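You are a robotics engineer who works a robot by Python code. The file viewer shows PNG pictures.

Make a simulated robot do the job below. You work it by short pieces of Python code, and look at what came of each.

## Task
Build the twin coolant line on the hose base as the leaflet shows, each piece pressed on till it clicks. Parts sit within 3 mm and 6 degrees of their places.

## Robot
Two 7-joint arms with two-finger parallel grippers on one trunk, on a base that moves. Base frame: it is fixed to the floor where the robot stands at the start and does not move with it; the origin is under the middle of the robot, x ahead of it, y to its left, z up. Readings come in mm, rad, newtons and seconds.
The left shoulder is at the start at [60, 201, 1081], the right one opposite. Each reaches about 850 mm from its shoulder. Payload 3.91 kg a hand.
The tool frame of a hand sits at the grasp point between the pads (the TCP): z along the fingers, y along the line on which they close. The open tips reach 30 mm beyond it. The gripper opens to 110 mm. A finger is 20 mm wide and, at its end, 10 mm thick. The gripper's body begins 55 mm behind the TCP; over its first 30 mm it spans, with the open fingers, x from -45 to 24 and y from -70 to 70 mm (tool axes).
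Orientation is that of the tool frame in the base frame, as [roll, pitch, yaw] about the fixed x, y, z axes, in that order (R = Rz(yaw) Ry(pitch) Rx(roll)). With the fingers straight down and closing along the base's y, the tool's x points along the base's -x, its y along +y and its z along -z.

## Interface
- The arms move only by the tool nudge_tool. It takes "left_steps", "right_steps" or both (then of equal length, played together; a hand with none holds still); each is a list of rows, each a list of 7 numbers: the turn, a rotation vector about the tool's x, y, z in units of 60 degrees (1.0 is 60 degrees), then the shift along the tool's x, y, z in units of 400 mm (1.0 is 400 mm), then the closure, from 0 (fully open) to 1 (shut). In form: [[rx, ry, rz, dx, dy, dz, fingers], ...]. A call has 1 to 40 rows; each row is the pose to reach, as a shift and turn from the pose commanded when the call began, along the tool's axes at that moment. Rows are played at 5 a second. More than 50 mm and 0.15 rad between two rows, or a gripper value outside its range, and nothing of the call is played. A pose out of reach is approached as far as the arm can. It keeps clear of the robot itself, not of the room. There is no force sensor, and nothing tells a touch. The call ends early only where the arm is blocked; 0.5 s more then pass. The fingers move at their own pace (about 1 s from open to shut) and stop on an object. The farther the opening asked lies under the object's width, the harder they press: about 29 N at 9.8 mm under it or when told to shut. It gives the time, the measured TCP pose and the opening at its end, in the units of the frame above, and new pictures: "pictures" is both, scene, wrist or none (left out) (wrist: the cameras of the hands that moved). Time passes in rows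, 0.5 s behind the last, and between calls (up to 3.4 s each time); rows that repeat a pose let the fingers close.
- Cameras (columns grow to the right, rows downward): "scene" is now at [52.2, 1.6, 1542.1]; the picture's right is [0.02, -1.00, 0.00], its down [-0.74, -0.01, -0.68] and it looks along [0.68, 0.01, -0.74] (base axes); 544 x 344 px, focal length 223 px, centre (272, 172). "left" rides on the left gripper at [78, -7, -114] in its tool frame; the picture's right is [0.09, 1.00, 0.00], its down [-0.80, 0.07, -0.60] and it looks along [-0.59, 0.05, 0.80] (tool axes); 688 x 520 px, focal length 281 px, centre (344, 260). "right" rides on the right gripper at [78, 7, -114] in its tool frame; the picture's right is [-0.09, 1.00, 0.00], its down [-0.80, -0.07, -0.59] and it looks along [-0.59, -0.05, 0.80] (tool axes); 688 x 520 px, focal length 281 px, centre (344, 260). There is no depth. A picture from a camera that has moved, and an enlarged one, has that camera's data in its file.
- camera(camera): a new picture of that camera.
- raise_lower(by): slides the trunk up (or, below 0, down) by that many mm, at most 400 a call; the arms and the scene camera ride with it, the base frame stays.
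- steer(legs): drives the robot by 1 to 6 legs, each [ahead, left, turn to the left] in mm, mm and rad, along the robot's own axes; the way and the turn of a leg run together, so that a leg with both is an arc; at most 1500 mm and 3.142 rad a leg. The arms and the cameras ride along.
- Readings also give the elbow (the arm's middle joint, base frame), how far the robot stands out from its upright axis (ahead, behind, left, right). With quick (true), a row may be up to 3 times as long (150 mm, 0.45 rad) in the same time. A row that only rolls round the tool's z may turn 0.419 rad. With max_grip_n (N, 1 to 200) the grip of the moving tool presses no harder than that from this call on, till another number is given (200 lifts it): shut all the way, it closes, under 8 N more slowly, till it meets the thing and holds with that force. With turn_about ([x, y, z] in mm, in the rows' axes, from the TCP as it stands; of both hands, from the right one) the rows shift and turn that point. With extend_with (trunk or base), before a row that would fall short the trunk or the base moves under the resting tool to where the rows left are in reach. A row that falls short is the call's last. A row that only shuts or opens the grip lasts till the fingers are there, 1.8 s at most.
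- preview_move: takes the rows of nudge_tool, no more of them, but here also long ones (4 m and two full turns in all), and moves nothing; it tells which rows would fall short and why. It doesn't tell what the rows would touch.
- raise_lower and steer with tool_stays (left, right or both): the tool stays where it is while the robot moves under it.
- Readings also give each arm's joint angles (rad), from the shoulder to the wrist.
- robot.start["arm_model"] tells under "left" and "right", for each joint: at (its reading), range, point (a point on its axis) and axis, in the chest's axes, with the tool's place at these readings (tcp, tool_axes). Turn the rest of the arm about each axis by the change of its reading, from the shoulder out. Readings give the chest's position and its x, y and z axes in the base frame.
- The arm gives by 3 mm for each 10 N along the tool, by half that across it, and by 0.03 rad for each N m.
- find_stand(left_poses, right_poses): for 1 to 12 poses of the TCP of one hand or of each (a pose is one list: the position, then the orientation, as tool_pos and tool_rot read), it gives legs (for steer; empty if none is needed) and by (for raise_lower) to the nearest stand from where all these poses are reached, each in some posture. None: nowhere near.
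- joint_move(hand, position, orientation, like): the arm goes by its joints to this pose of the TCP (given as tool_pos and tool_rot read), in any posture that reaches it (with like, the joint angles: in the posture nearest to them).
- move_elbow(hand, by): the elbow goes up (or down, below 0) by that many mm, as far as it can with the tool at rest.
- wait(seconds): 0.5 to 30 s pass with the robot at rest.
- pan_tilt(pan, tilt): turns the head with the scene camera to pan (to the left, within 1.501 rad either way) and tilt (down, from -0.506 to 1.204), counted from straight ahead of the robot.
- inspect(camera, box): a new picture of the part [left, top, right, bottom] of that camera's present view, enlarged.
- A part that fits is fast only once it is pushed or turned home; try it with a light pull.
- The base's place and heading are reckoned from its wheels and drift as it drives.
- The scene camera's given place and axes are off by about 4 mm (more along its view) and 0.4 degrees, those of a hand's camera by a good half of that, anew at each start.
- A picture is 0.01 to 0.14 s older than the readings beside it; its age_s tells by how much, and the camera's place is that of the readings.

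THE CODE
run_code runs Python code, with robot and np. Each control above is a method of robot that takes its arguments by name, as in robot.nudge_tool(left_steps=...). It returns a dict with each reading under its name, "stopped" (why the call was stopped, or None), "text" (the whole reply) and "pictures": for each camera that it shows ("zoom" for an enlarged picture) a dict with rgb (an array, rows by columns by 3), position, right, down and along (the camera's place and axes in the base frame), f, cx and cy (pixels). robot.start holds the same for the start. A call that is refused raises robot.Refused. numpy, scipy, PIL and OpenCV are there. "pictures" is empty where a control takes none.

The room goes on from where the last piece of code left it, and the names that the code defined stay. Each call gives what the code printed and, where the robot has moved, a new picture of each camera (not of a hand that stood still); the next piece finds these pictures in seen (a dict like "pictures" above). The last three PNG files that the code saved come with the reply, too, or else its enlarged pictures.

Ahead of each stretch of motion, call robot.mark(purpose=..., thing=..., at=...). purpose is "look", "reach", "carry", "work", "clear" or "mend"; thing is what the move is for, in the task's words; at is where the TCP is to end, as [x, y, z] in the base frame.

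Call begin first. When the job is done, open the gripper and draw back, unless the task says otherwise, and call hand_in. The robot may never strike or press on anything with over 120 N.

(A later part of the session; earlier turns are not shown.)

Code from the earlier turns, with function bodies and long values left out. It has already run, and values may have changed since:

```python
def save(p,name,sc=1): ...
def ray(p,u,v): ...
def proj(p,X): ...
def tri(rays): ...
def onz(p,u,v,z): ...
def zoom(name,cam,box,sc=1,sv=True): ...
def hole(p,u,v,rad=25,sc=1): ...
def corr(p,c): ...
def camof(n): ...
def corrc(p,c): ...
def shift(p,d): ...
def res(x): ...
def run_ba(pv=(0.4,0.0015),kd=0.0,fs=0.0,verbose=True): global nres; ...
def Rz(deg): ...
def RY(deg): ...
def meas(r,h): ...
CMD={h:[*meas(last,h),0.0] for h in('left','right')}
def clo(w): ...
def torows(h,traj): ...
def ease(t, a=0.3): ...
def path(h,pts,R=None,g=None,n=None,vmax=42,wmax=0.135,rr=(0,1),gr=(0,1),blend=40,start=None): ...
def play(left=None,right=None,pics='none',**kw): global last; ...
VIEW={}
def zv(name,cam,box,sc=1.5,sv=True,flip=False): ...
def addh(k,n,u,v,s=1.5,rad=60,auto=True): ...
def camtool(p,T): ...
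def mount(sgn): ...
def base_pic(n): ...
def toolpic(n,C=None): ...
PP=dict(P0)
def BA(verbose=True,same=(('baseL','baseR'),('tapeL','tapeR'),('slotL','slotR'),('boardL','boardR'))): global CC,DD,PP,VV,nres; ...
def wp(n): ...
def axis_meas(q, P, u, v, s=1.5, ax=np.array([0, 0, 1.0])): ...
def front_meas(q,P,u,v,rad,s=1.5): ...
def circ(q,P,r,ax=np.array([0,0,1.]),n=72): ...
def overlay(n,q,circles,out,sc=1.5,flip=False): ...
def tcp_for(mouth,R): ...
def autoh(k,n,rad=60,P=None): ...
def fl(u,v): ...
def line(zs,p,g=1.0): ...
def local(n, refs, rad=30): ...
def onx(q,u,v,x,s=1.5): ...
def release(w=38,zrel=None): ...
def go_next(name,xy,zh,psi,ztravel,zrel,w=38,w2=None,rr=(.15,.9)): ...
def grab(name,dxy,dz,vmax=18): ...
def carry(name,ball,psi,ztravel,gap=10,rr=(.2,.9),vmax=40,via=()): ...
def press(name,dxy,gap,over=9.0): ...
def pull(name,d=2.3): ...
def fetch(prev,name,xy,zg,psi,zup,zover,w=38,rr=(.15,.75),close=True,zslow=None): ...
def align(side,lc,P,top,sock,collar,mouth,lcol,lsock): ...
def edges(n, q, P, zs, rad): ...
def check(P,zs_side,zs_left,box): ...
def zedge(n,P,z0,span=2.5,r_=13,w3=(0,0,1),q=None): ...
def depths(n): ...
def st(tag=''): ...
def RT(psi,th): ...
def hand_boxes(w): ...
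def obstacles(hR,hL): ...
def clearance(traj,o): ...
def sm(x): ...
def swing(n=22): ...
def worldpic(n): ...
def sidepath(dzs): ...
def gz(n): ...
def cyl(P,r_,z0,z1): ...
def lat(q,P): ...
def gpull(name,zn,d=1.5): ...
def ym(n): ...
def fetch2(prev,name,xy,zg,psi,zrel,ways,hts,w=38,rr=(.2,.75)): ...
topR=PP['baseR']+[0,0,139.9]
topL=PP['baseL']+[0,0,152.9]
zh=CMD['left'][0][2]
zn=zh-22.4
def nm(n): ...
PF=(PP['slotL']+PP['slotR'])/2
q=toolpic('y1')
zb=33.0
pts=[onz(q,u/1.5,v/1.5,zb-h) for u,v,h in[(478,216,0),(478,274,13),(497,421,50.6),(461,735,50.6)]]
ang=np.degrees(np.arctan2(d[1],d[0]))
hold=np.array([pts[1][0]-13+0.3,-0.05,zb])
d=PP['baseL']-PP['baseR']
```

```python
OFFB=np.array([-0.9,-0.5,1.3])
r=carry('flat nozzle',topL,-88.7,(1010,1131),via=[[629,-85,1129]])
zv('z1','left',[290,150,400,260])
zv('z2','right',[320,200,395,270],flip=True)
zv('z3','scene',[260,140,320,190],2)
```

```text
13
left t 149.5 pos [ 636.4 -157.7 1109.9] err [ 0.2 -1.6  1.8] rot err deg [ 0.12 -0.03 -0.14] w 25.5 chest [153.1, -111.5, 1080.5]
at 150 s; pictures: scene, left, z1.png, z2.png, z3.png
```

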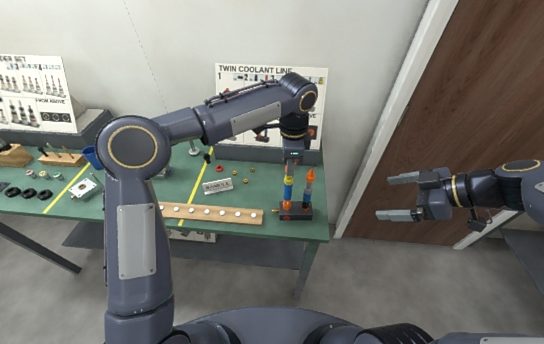

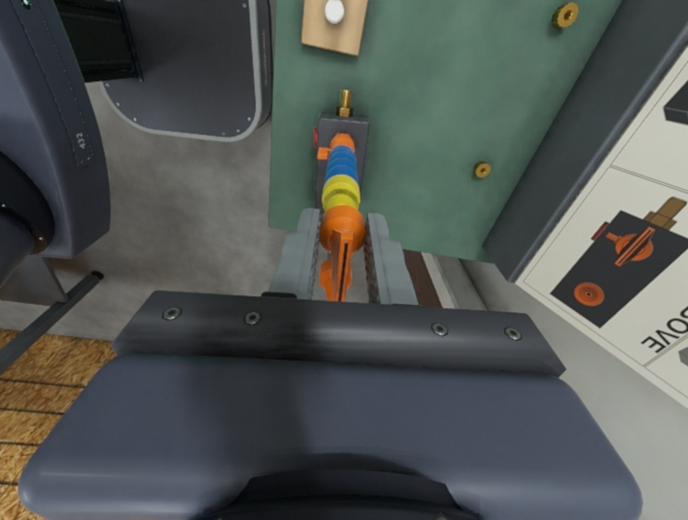

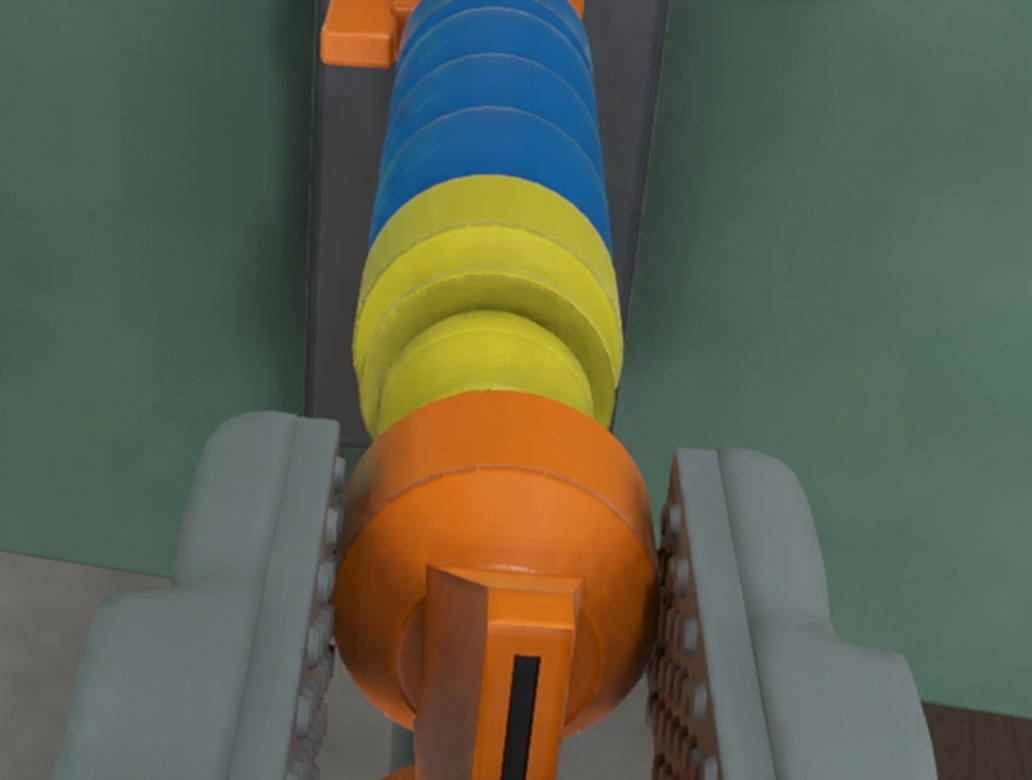

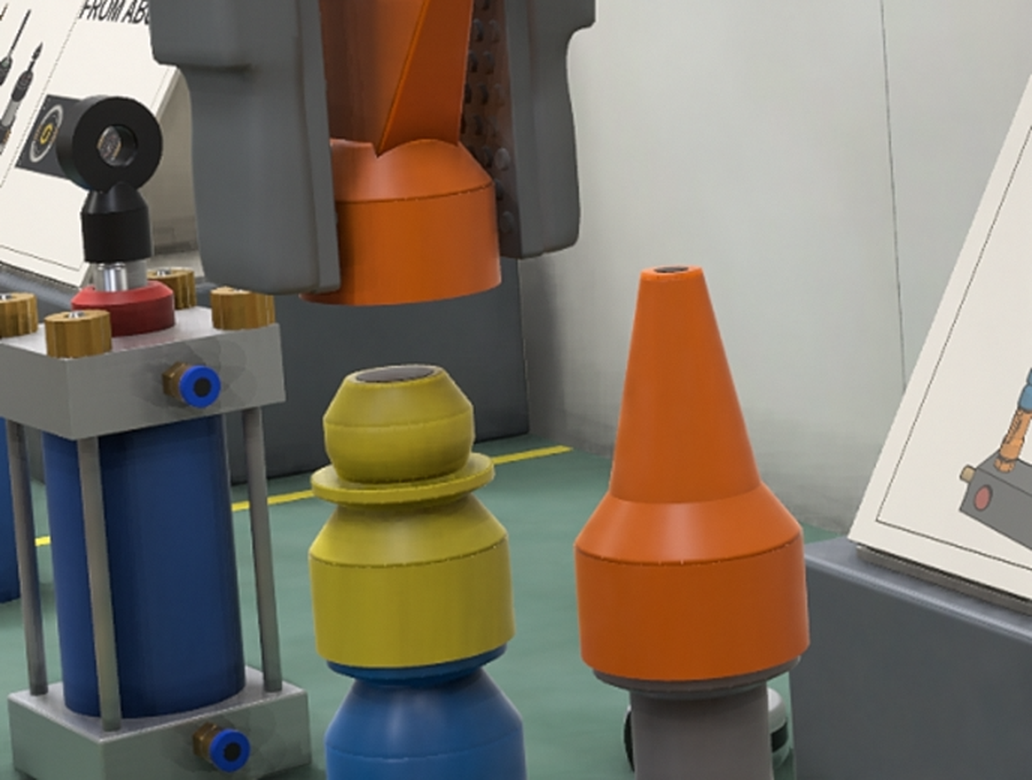

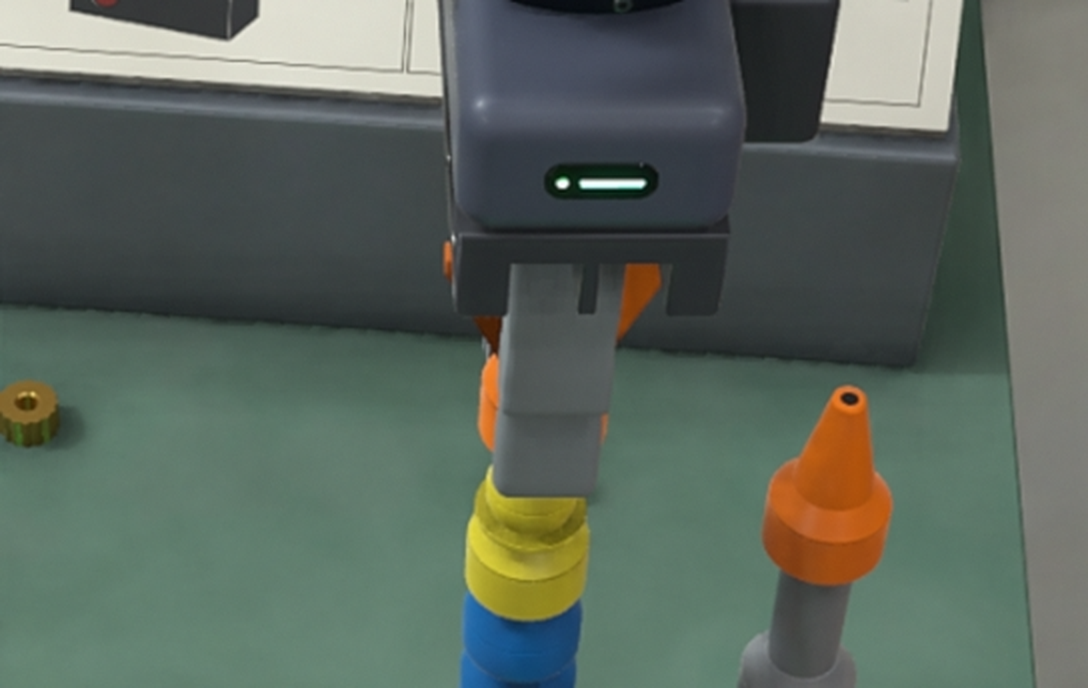

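```python
P=topL
e1=edges('z2',wp('z2'),P,[-32,-29,14,17,20],[13]*5);print('side\n',e1,lat(wp('z2'),P))
e2=edges('z3',wp('z3'),P,[-32,-29,14,17],[13]*4);print('scene\n',e2,lat(wp('z3'),P))
q=toolpic('z1');t,R=VIEW['z1'][2];Pt=R.T@(P-t)
print('yellow edges',[np.array(axis_meas(q,Pt,*p)).tolist() for p in[(353,350),(623,352),(360,400),(616,402)]],'Pt',Pt)
qs=wp('z2');zt=axis_meas(qs,P,*fl(394,374))[0];zm=front_meas(qs,P,*fl(400,305),13);print('top',zt,'mouth',zm,'gap',zm-zt)
print('front collar',onz(q,492/1.5,274/1.5,hold[2]+zm-zt+13.2),'yellow rim',onz(q,492/1.5,224/1.5,hold[2]+zm-zt+23.6),'front mouth',onz(q,497/1.5,390/1.5,hold[2]))
```

```text
side
 [[-32.    -2.41  -2.39  -2.4 ]
 [-29.    -2.4   -2.37  -2.39]
 [ 14.     1.64  -0.82   0.41]
 [ 17.     1.71  -0.27   0.72]
 [ 20.     1.72  -0.36   0.68]] [ 0.8794 -0.4761]
scene
 [[-32.    -1.72  -1.19  -1.45]
 [-29.    -1.8   -1.24  -1.52]
 [ 14.    -0.72  -0.78  -0.75]
 [ 17.    -0.92  -0.53  -0.72]] [-0.1059 -0.9944]
yellow edges [[17.7, -13.0], [18.6, 13.0], [7.8, -11.7], [8.5, 11.8]] Pt [ 0.1256 -1.1273 43.5103]
top -0.1 mouth 11.0 gap 11.1
front collar [11.6206 -1.6848 57.3   ] yellow rim [12.3386 -1.8126 67.7   ] front mouth [11.734  -1.1289 33.    ]
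at 150 s; pictures: none, as the robot has not moved
```

```python
zh=CMD['left'][0][2];zn=zh-23.9
r=press('flat nozzle',[-1.15,0.8],10.9,over=8.5)
zv('z4','left',[290,150,400,260])
zv('z5','right',[320,195,395,265],flip=True)
zv('z6','right',[280,85,440,265],sv=False)
print(depths('z6'))
```

```text
left t 151.9 pos [ 633.6 -155.8 1085.1] err [-1.5 -0.5  9.4] rot err deg [-0.34 -0.39 -0.03] w 25.4 chest [151.4, -111.5, 1082.3]
[ 25.63 -12.27  33.69   1.27  37.9   -8.06]
at 152 s; pictures: scene, left, z4.png, z5.png
```

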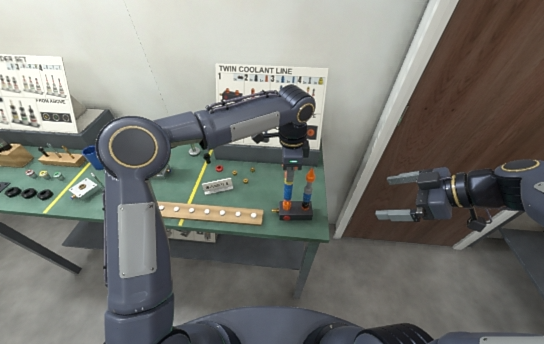

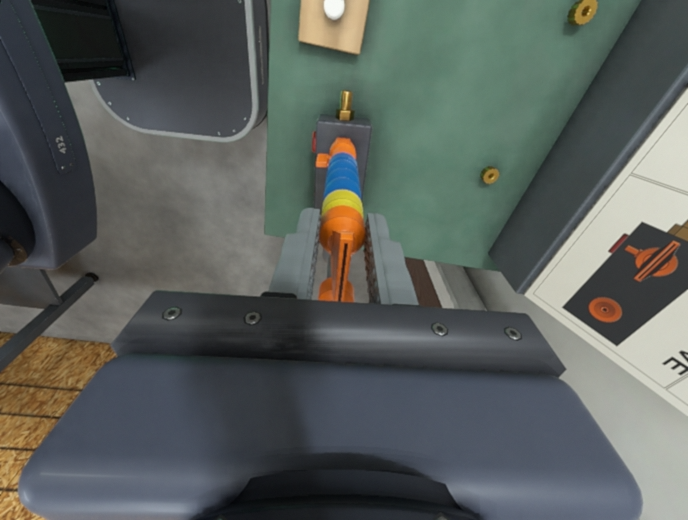

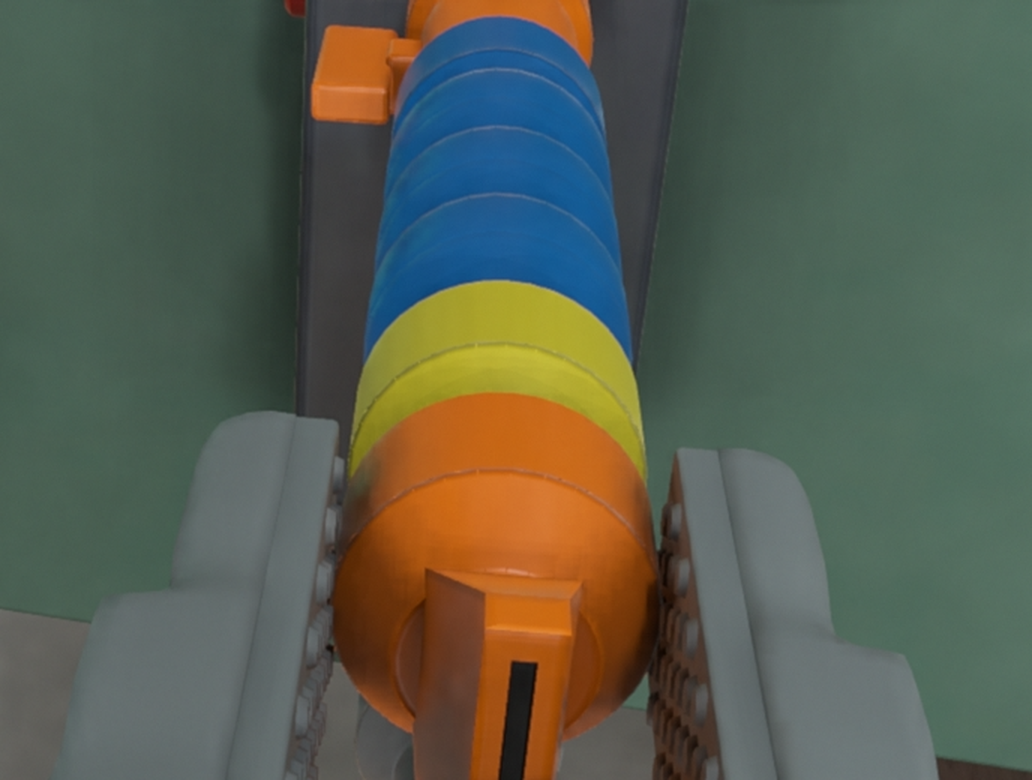

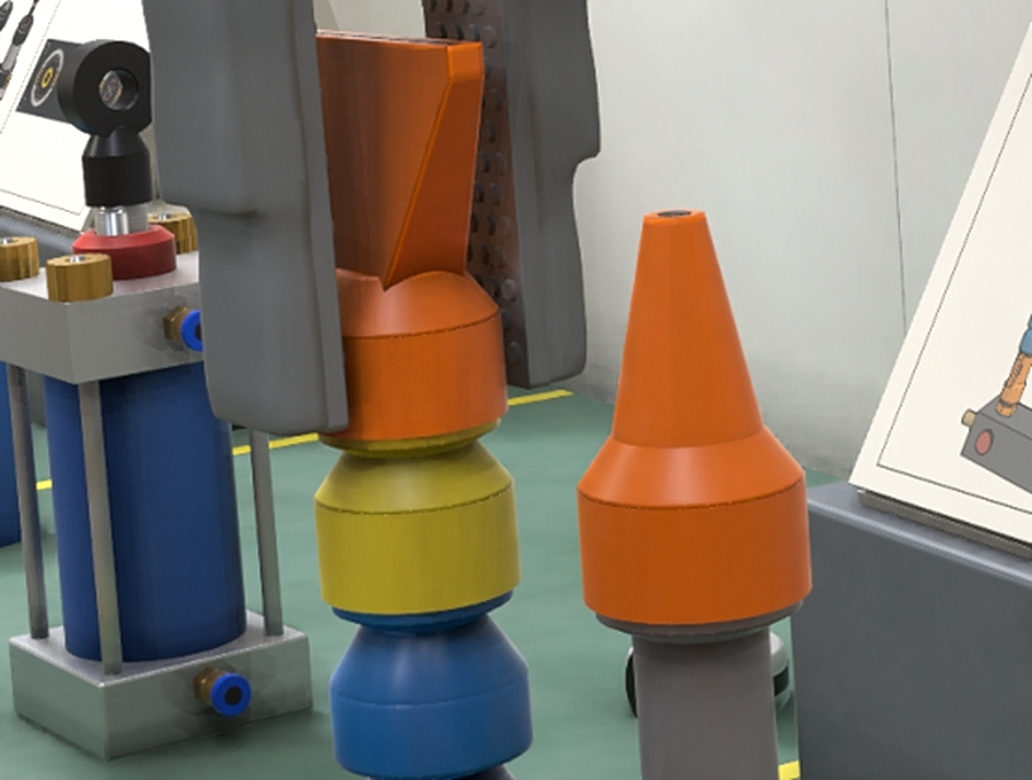

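```python
zn=zh-24.4
r=gpull('flat nozzle',zn)
zv('z7','right',[320,195,395,265],flip=True)
zv('z8','right',[280,85,440,265],flip=True)
print(depths('z8'))
```

```text
left t 153.0 pos [ 634.  -155.6 1085.2] err [-1.1 -0.3  0. ] rot err deg [-0.11 -0.21 -0.03] w 25.5 chest [152.9, -111.0, 1080.7]
[ 25.89 -11.97  34.07   1.36  37.86  -8.18]
at 153 s; pictures: scene, z7.png, z8.png
```

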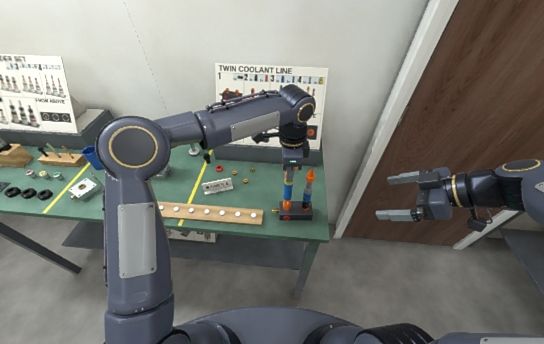

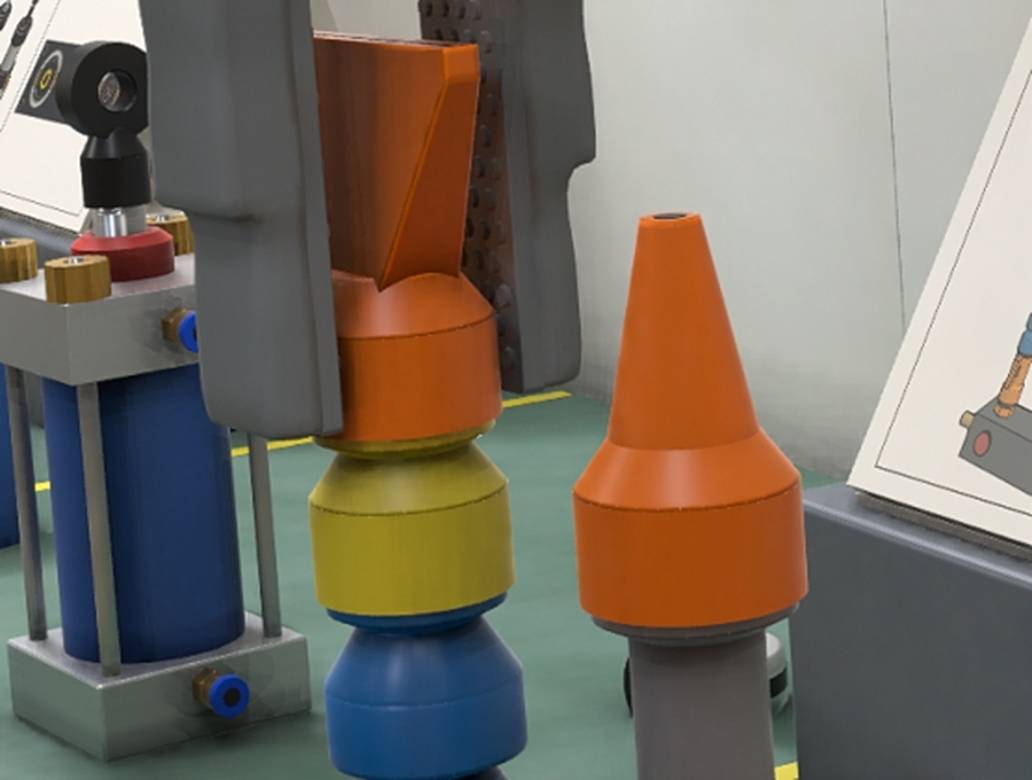

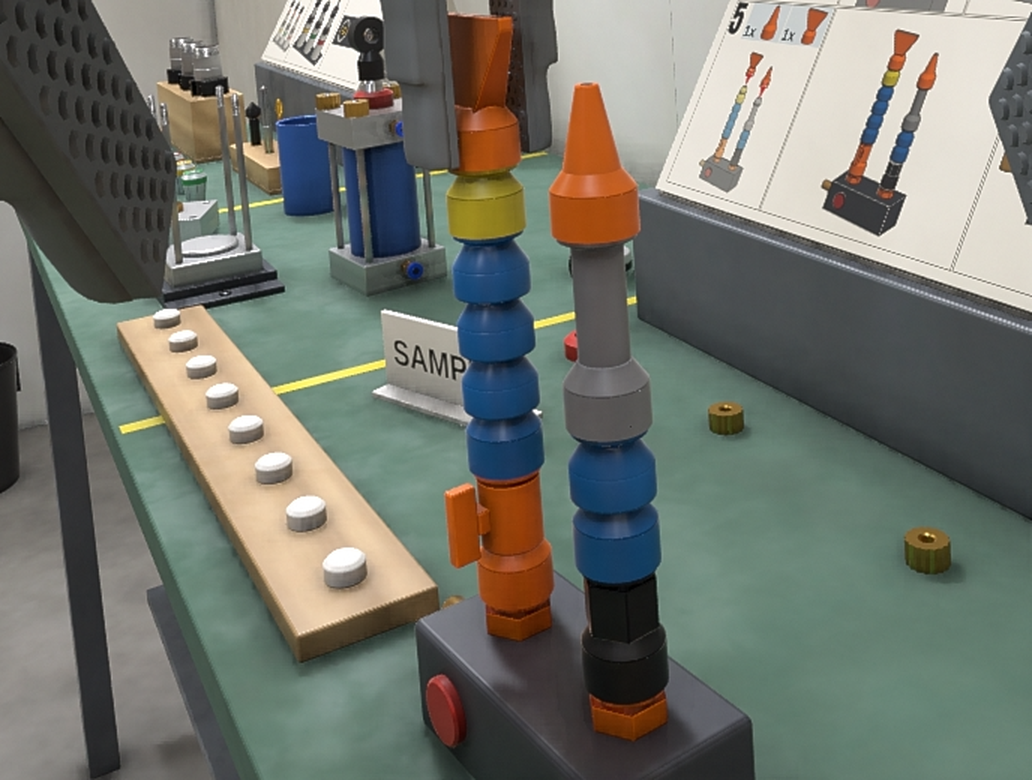

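```python
p,Rc,_=CMD['left'];p=np.r_[p[:2],zn];g=clo(42)
robot.mark(purpose='clear',thing='finished twin coolant line',at=[590,-30,1180])
play([(p,Rc,1.0),(p,Rc,g)])
t=path('left',[p+Rc[:,0]*48+[0,0,45],[590,-30,1180]],Rc,0.0,vmax=32,gr=(.35,1),blend=25)
print({k:int(v.min()) for k,v in clearance(t,obstacles(1087,1105)).items()})
r=play(t)
zv('F1','right',[300,165,400,275],flip=True)
zv('F2','right',[300,80,400,180],flip=True)
zv('F3','scene',[262,155,332,225],2)
```

```text
left t 153.8 pos [ 633.1 -155.5 1085.4] err [-2.  -0.2  1.7] rot err deg [ 0.   -0.09 -0.03] w 42.3 chest [152.7, -110.9, 1081.0]
{'R': 51, 'L': 8, 'handle': 113, 'table': 168, 'rhand': 189}
left t 156.0 pos [ 589.9  -28.9 1180.4] err [-0.1  1.1  0.4] rot err deg [-0.    0.09 -0.14] w 110.0 chest [152.5, -110.6, 1080.4]
at 156 s; pictures: scene, left, F1.png, F2.png, F3.png
```

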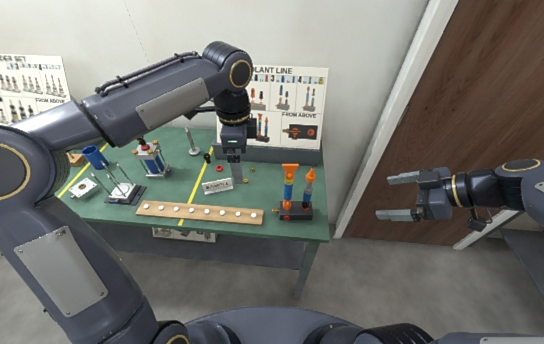

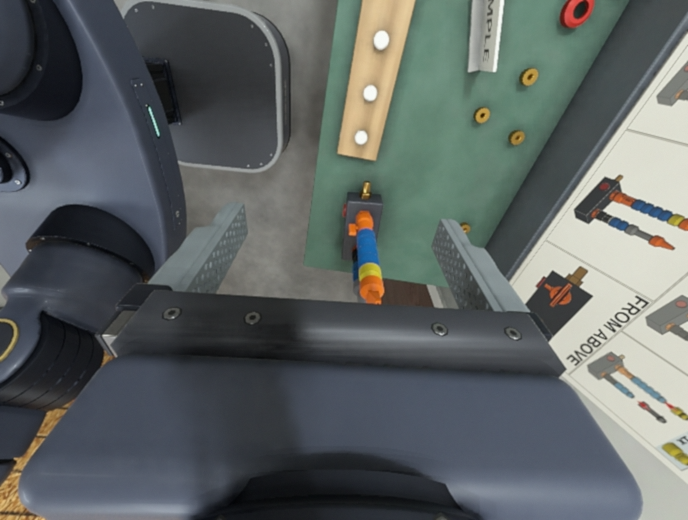

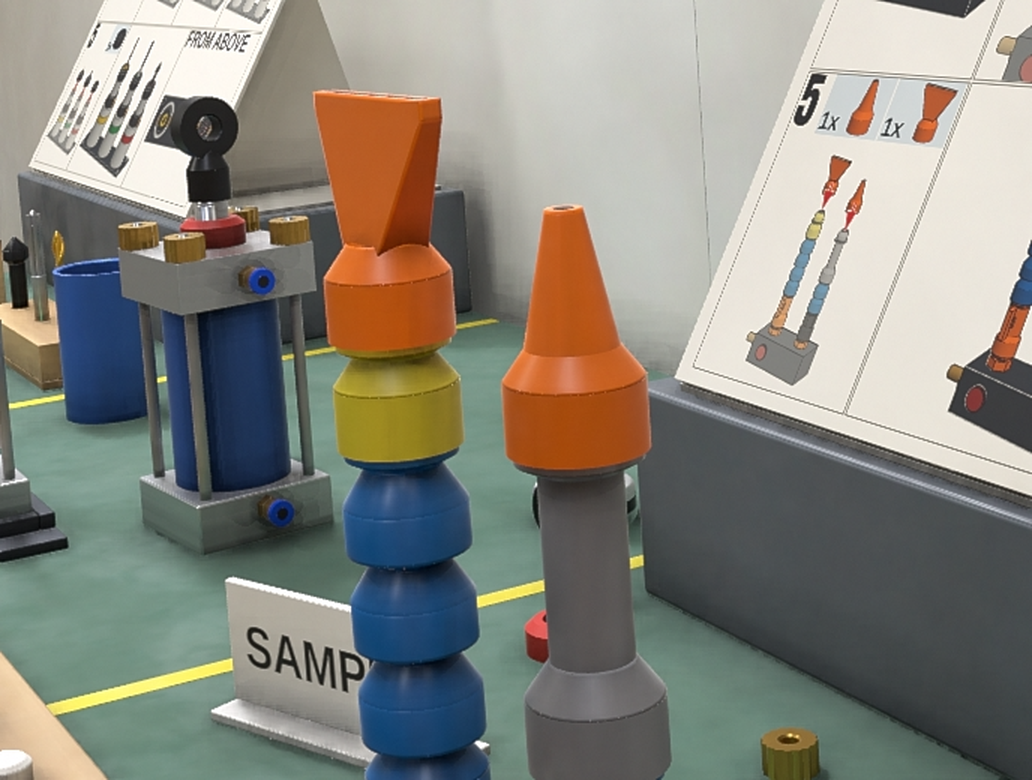

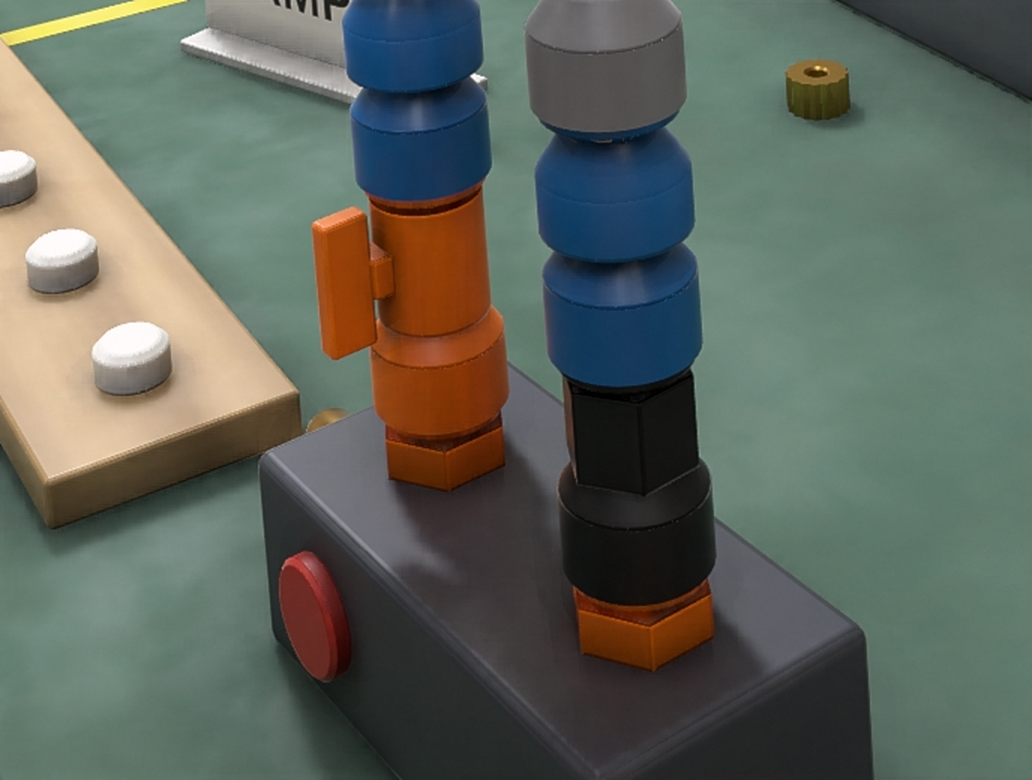

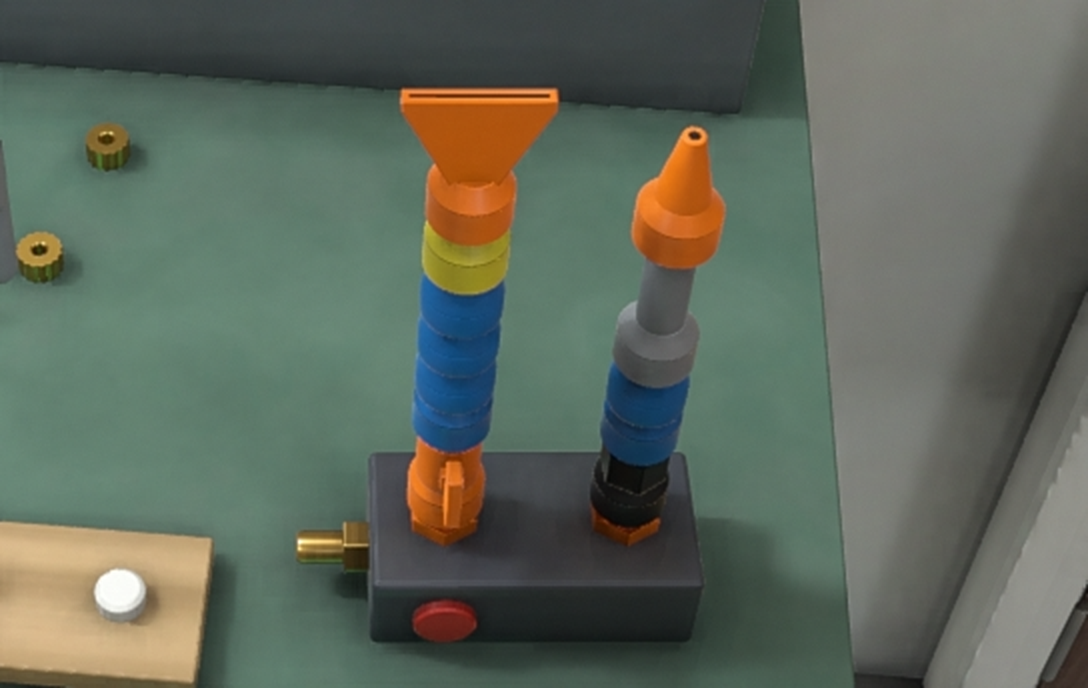

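```python
zv('F4','right',[280,80,440,280],sv=False);zv('F5','left',[325,185,405,300])
q=wp('F4')
print('side L',edges('F4',q,PP['baseL'],[-6,40,78,98,123,146],[13]*6)[:,3],'R',edges('F4',q,PP['baseR'],[-6,32,75,133],[13]*4)[:,3])
q=wp('F3')
print('scene L',edges('F3',q,PP['baseL'],[-4,40,78,123,146],[13]*5)[:,3],'R',edges('F3',q,PP['baseR'],[-4,32,75,133],[13]*4)[:,3])
a,b=onz(q,408/2,95.5/2,1104),onz(q,551/2,95/2,1104);d=a-b;print('blade yaw',np.degrees(np.arctan2(-d[0],d[1])),(a+b)/2)
a,b=onz(q,373/2,585/2,889),onz(q,700/2,584/2,889);d=a-b;print('base yaw',np.degrees(np.arctan2(-d[0],d[1])))
h=onz(q,453/2,482/2,943.3)-PP['baseL'];print('handle',h,np.degrees(np.arctan2(-h[1],-h[0])))
print(depths('F4'))
qs=wp('F1');print('tips',axis_meas(qs,PP['baseR'],*fl(563,208)),axis_meas(qs,PP['baseL'],*fl(378,94)))
```

```text
side L [-1.37 -1.6  -1.88 -1.89 -2.07 -2.08] R [-1.3  -1.37 -1.48 -1.43]
scene L [-0.42 -0.43 -0.49 -0.81 -0.8 ] R [-0.29 -0.49 -0.8  -1.65]
blade yaw 1.2403426664159445 [ 633.6687 -156.4467 1104.    ]
base yaw 1.119114331072159
handle [-22.797    0.54    29.8106] -1.356927570344246
[ 25.48 -12.41  33.69   1.11  37.89  -8.21]
tips (np.float64(171.9), np.float64(-1.5)) (np.float64(189.9), np.float64(-1.5))
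at 156 s; pictures: F5.png
```

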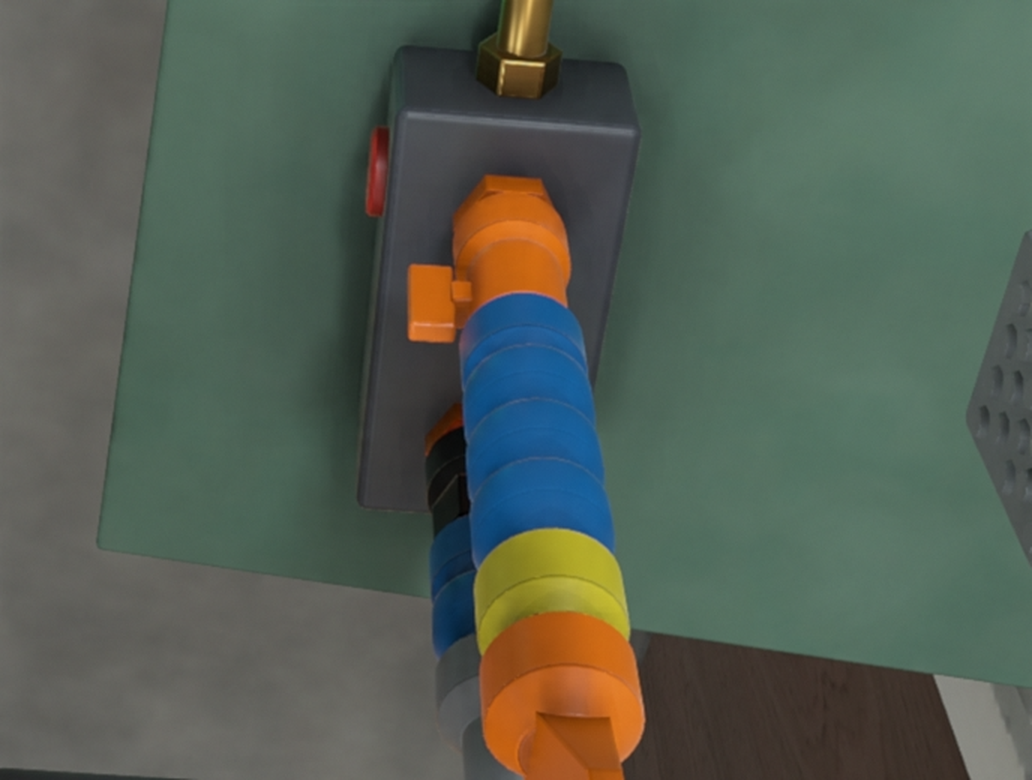

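Request:
hand_in()

```text
Handed in.
```

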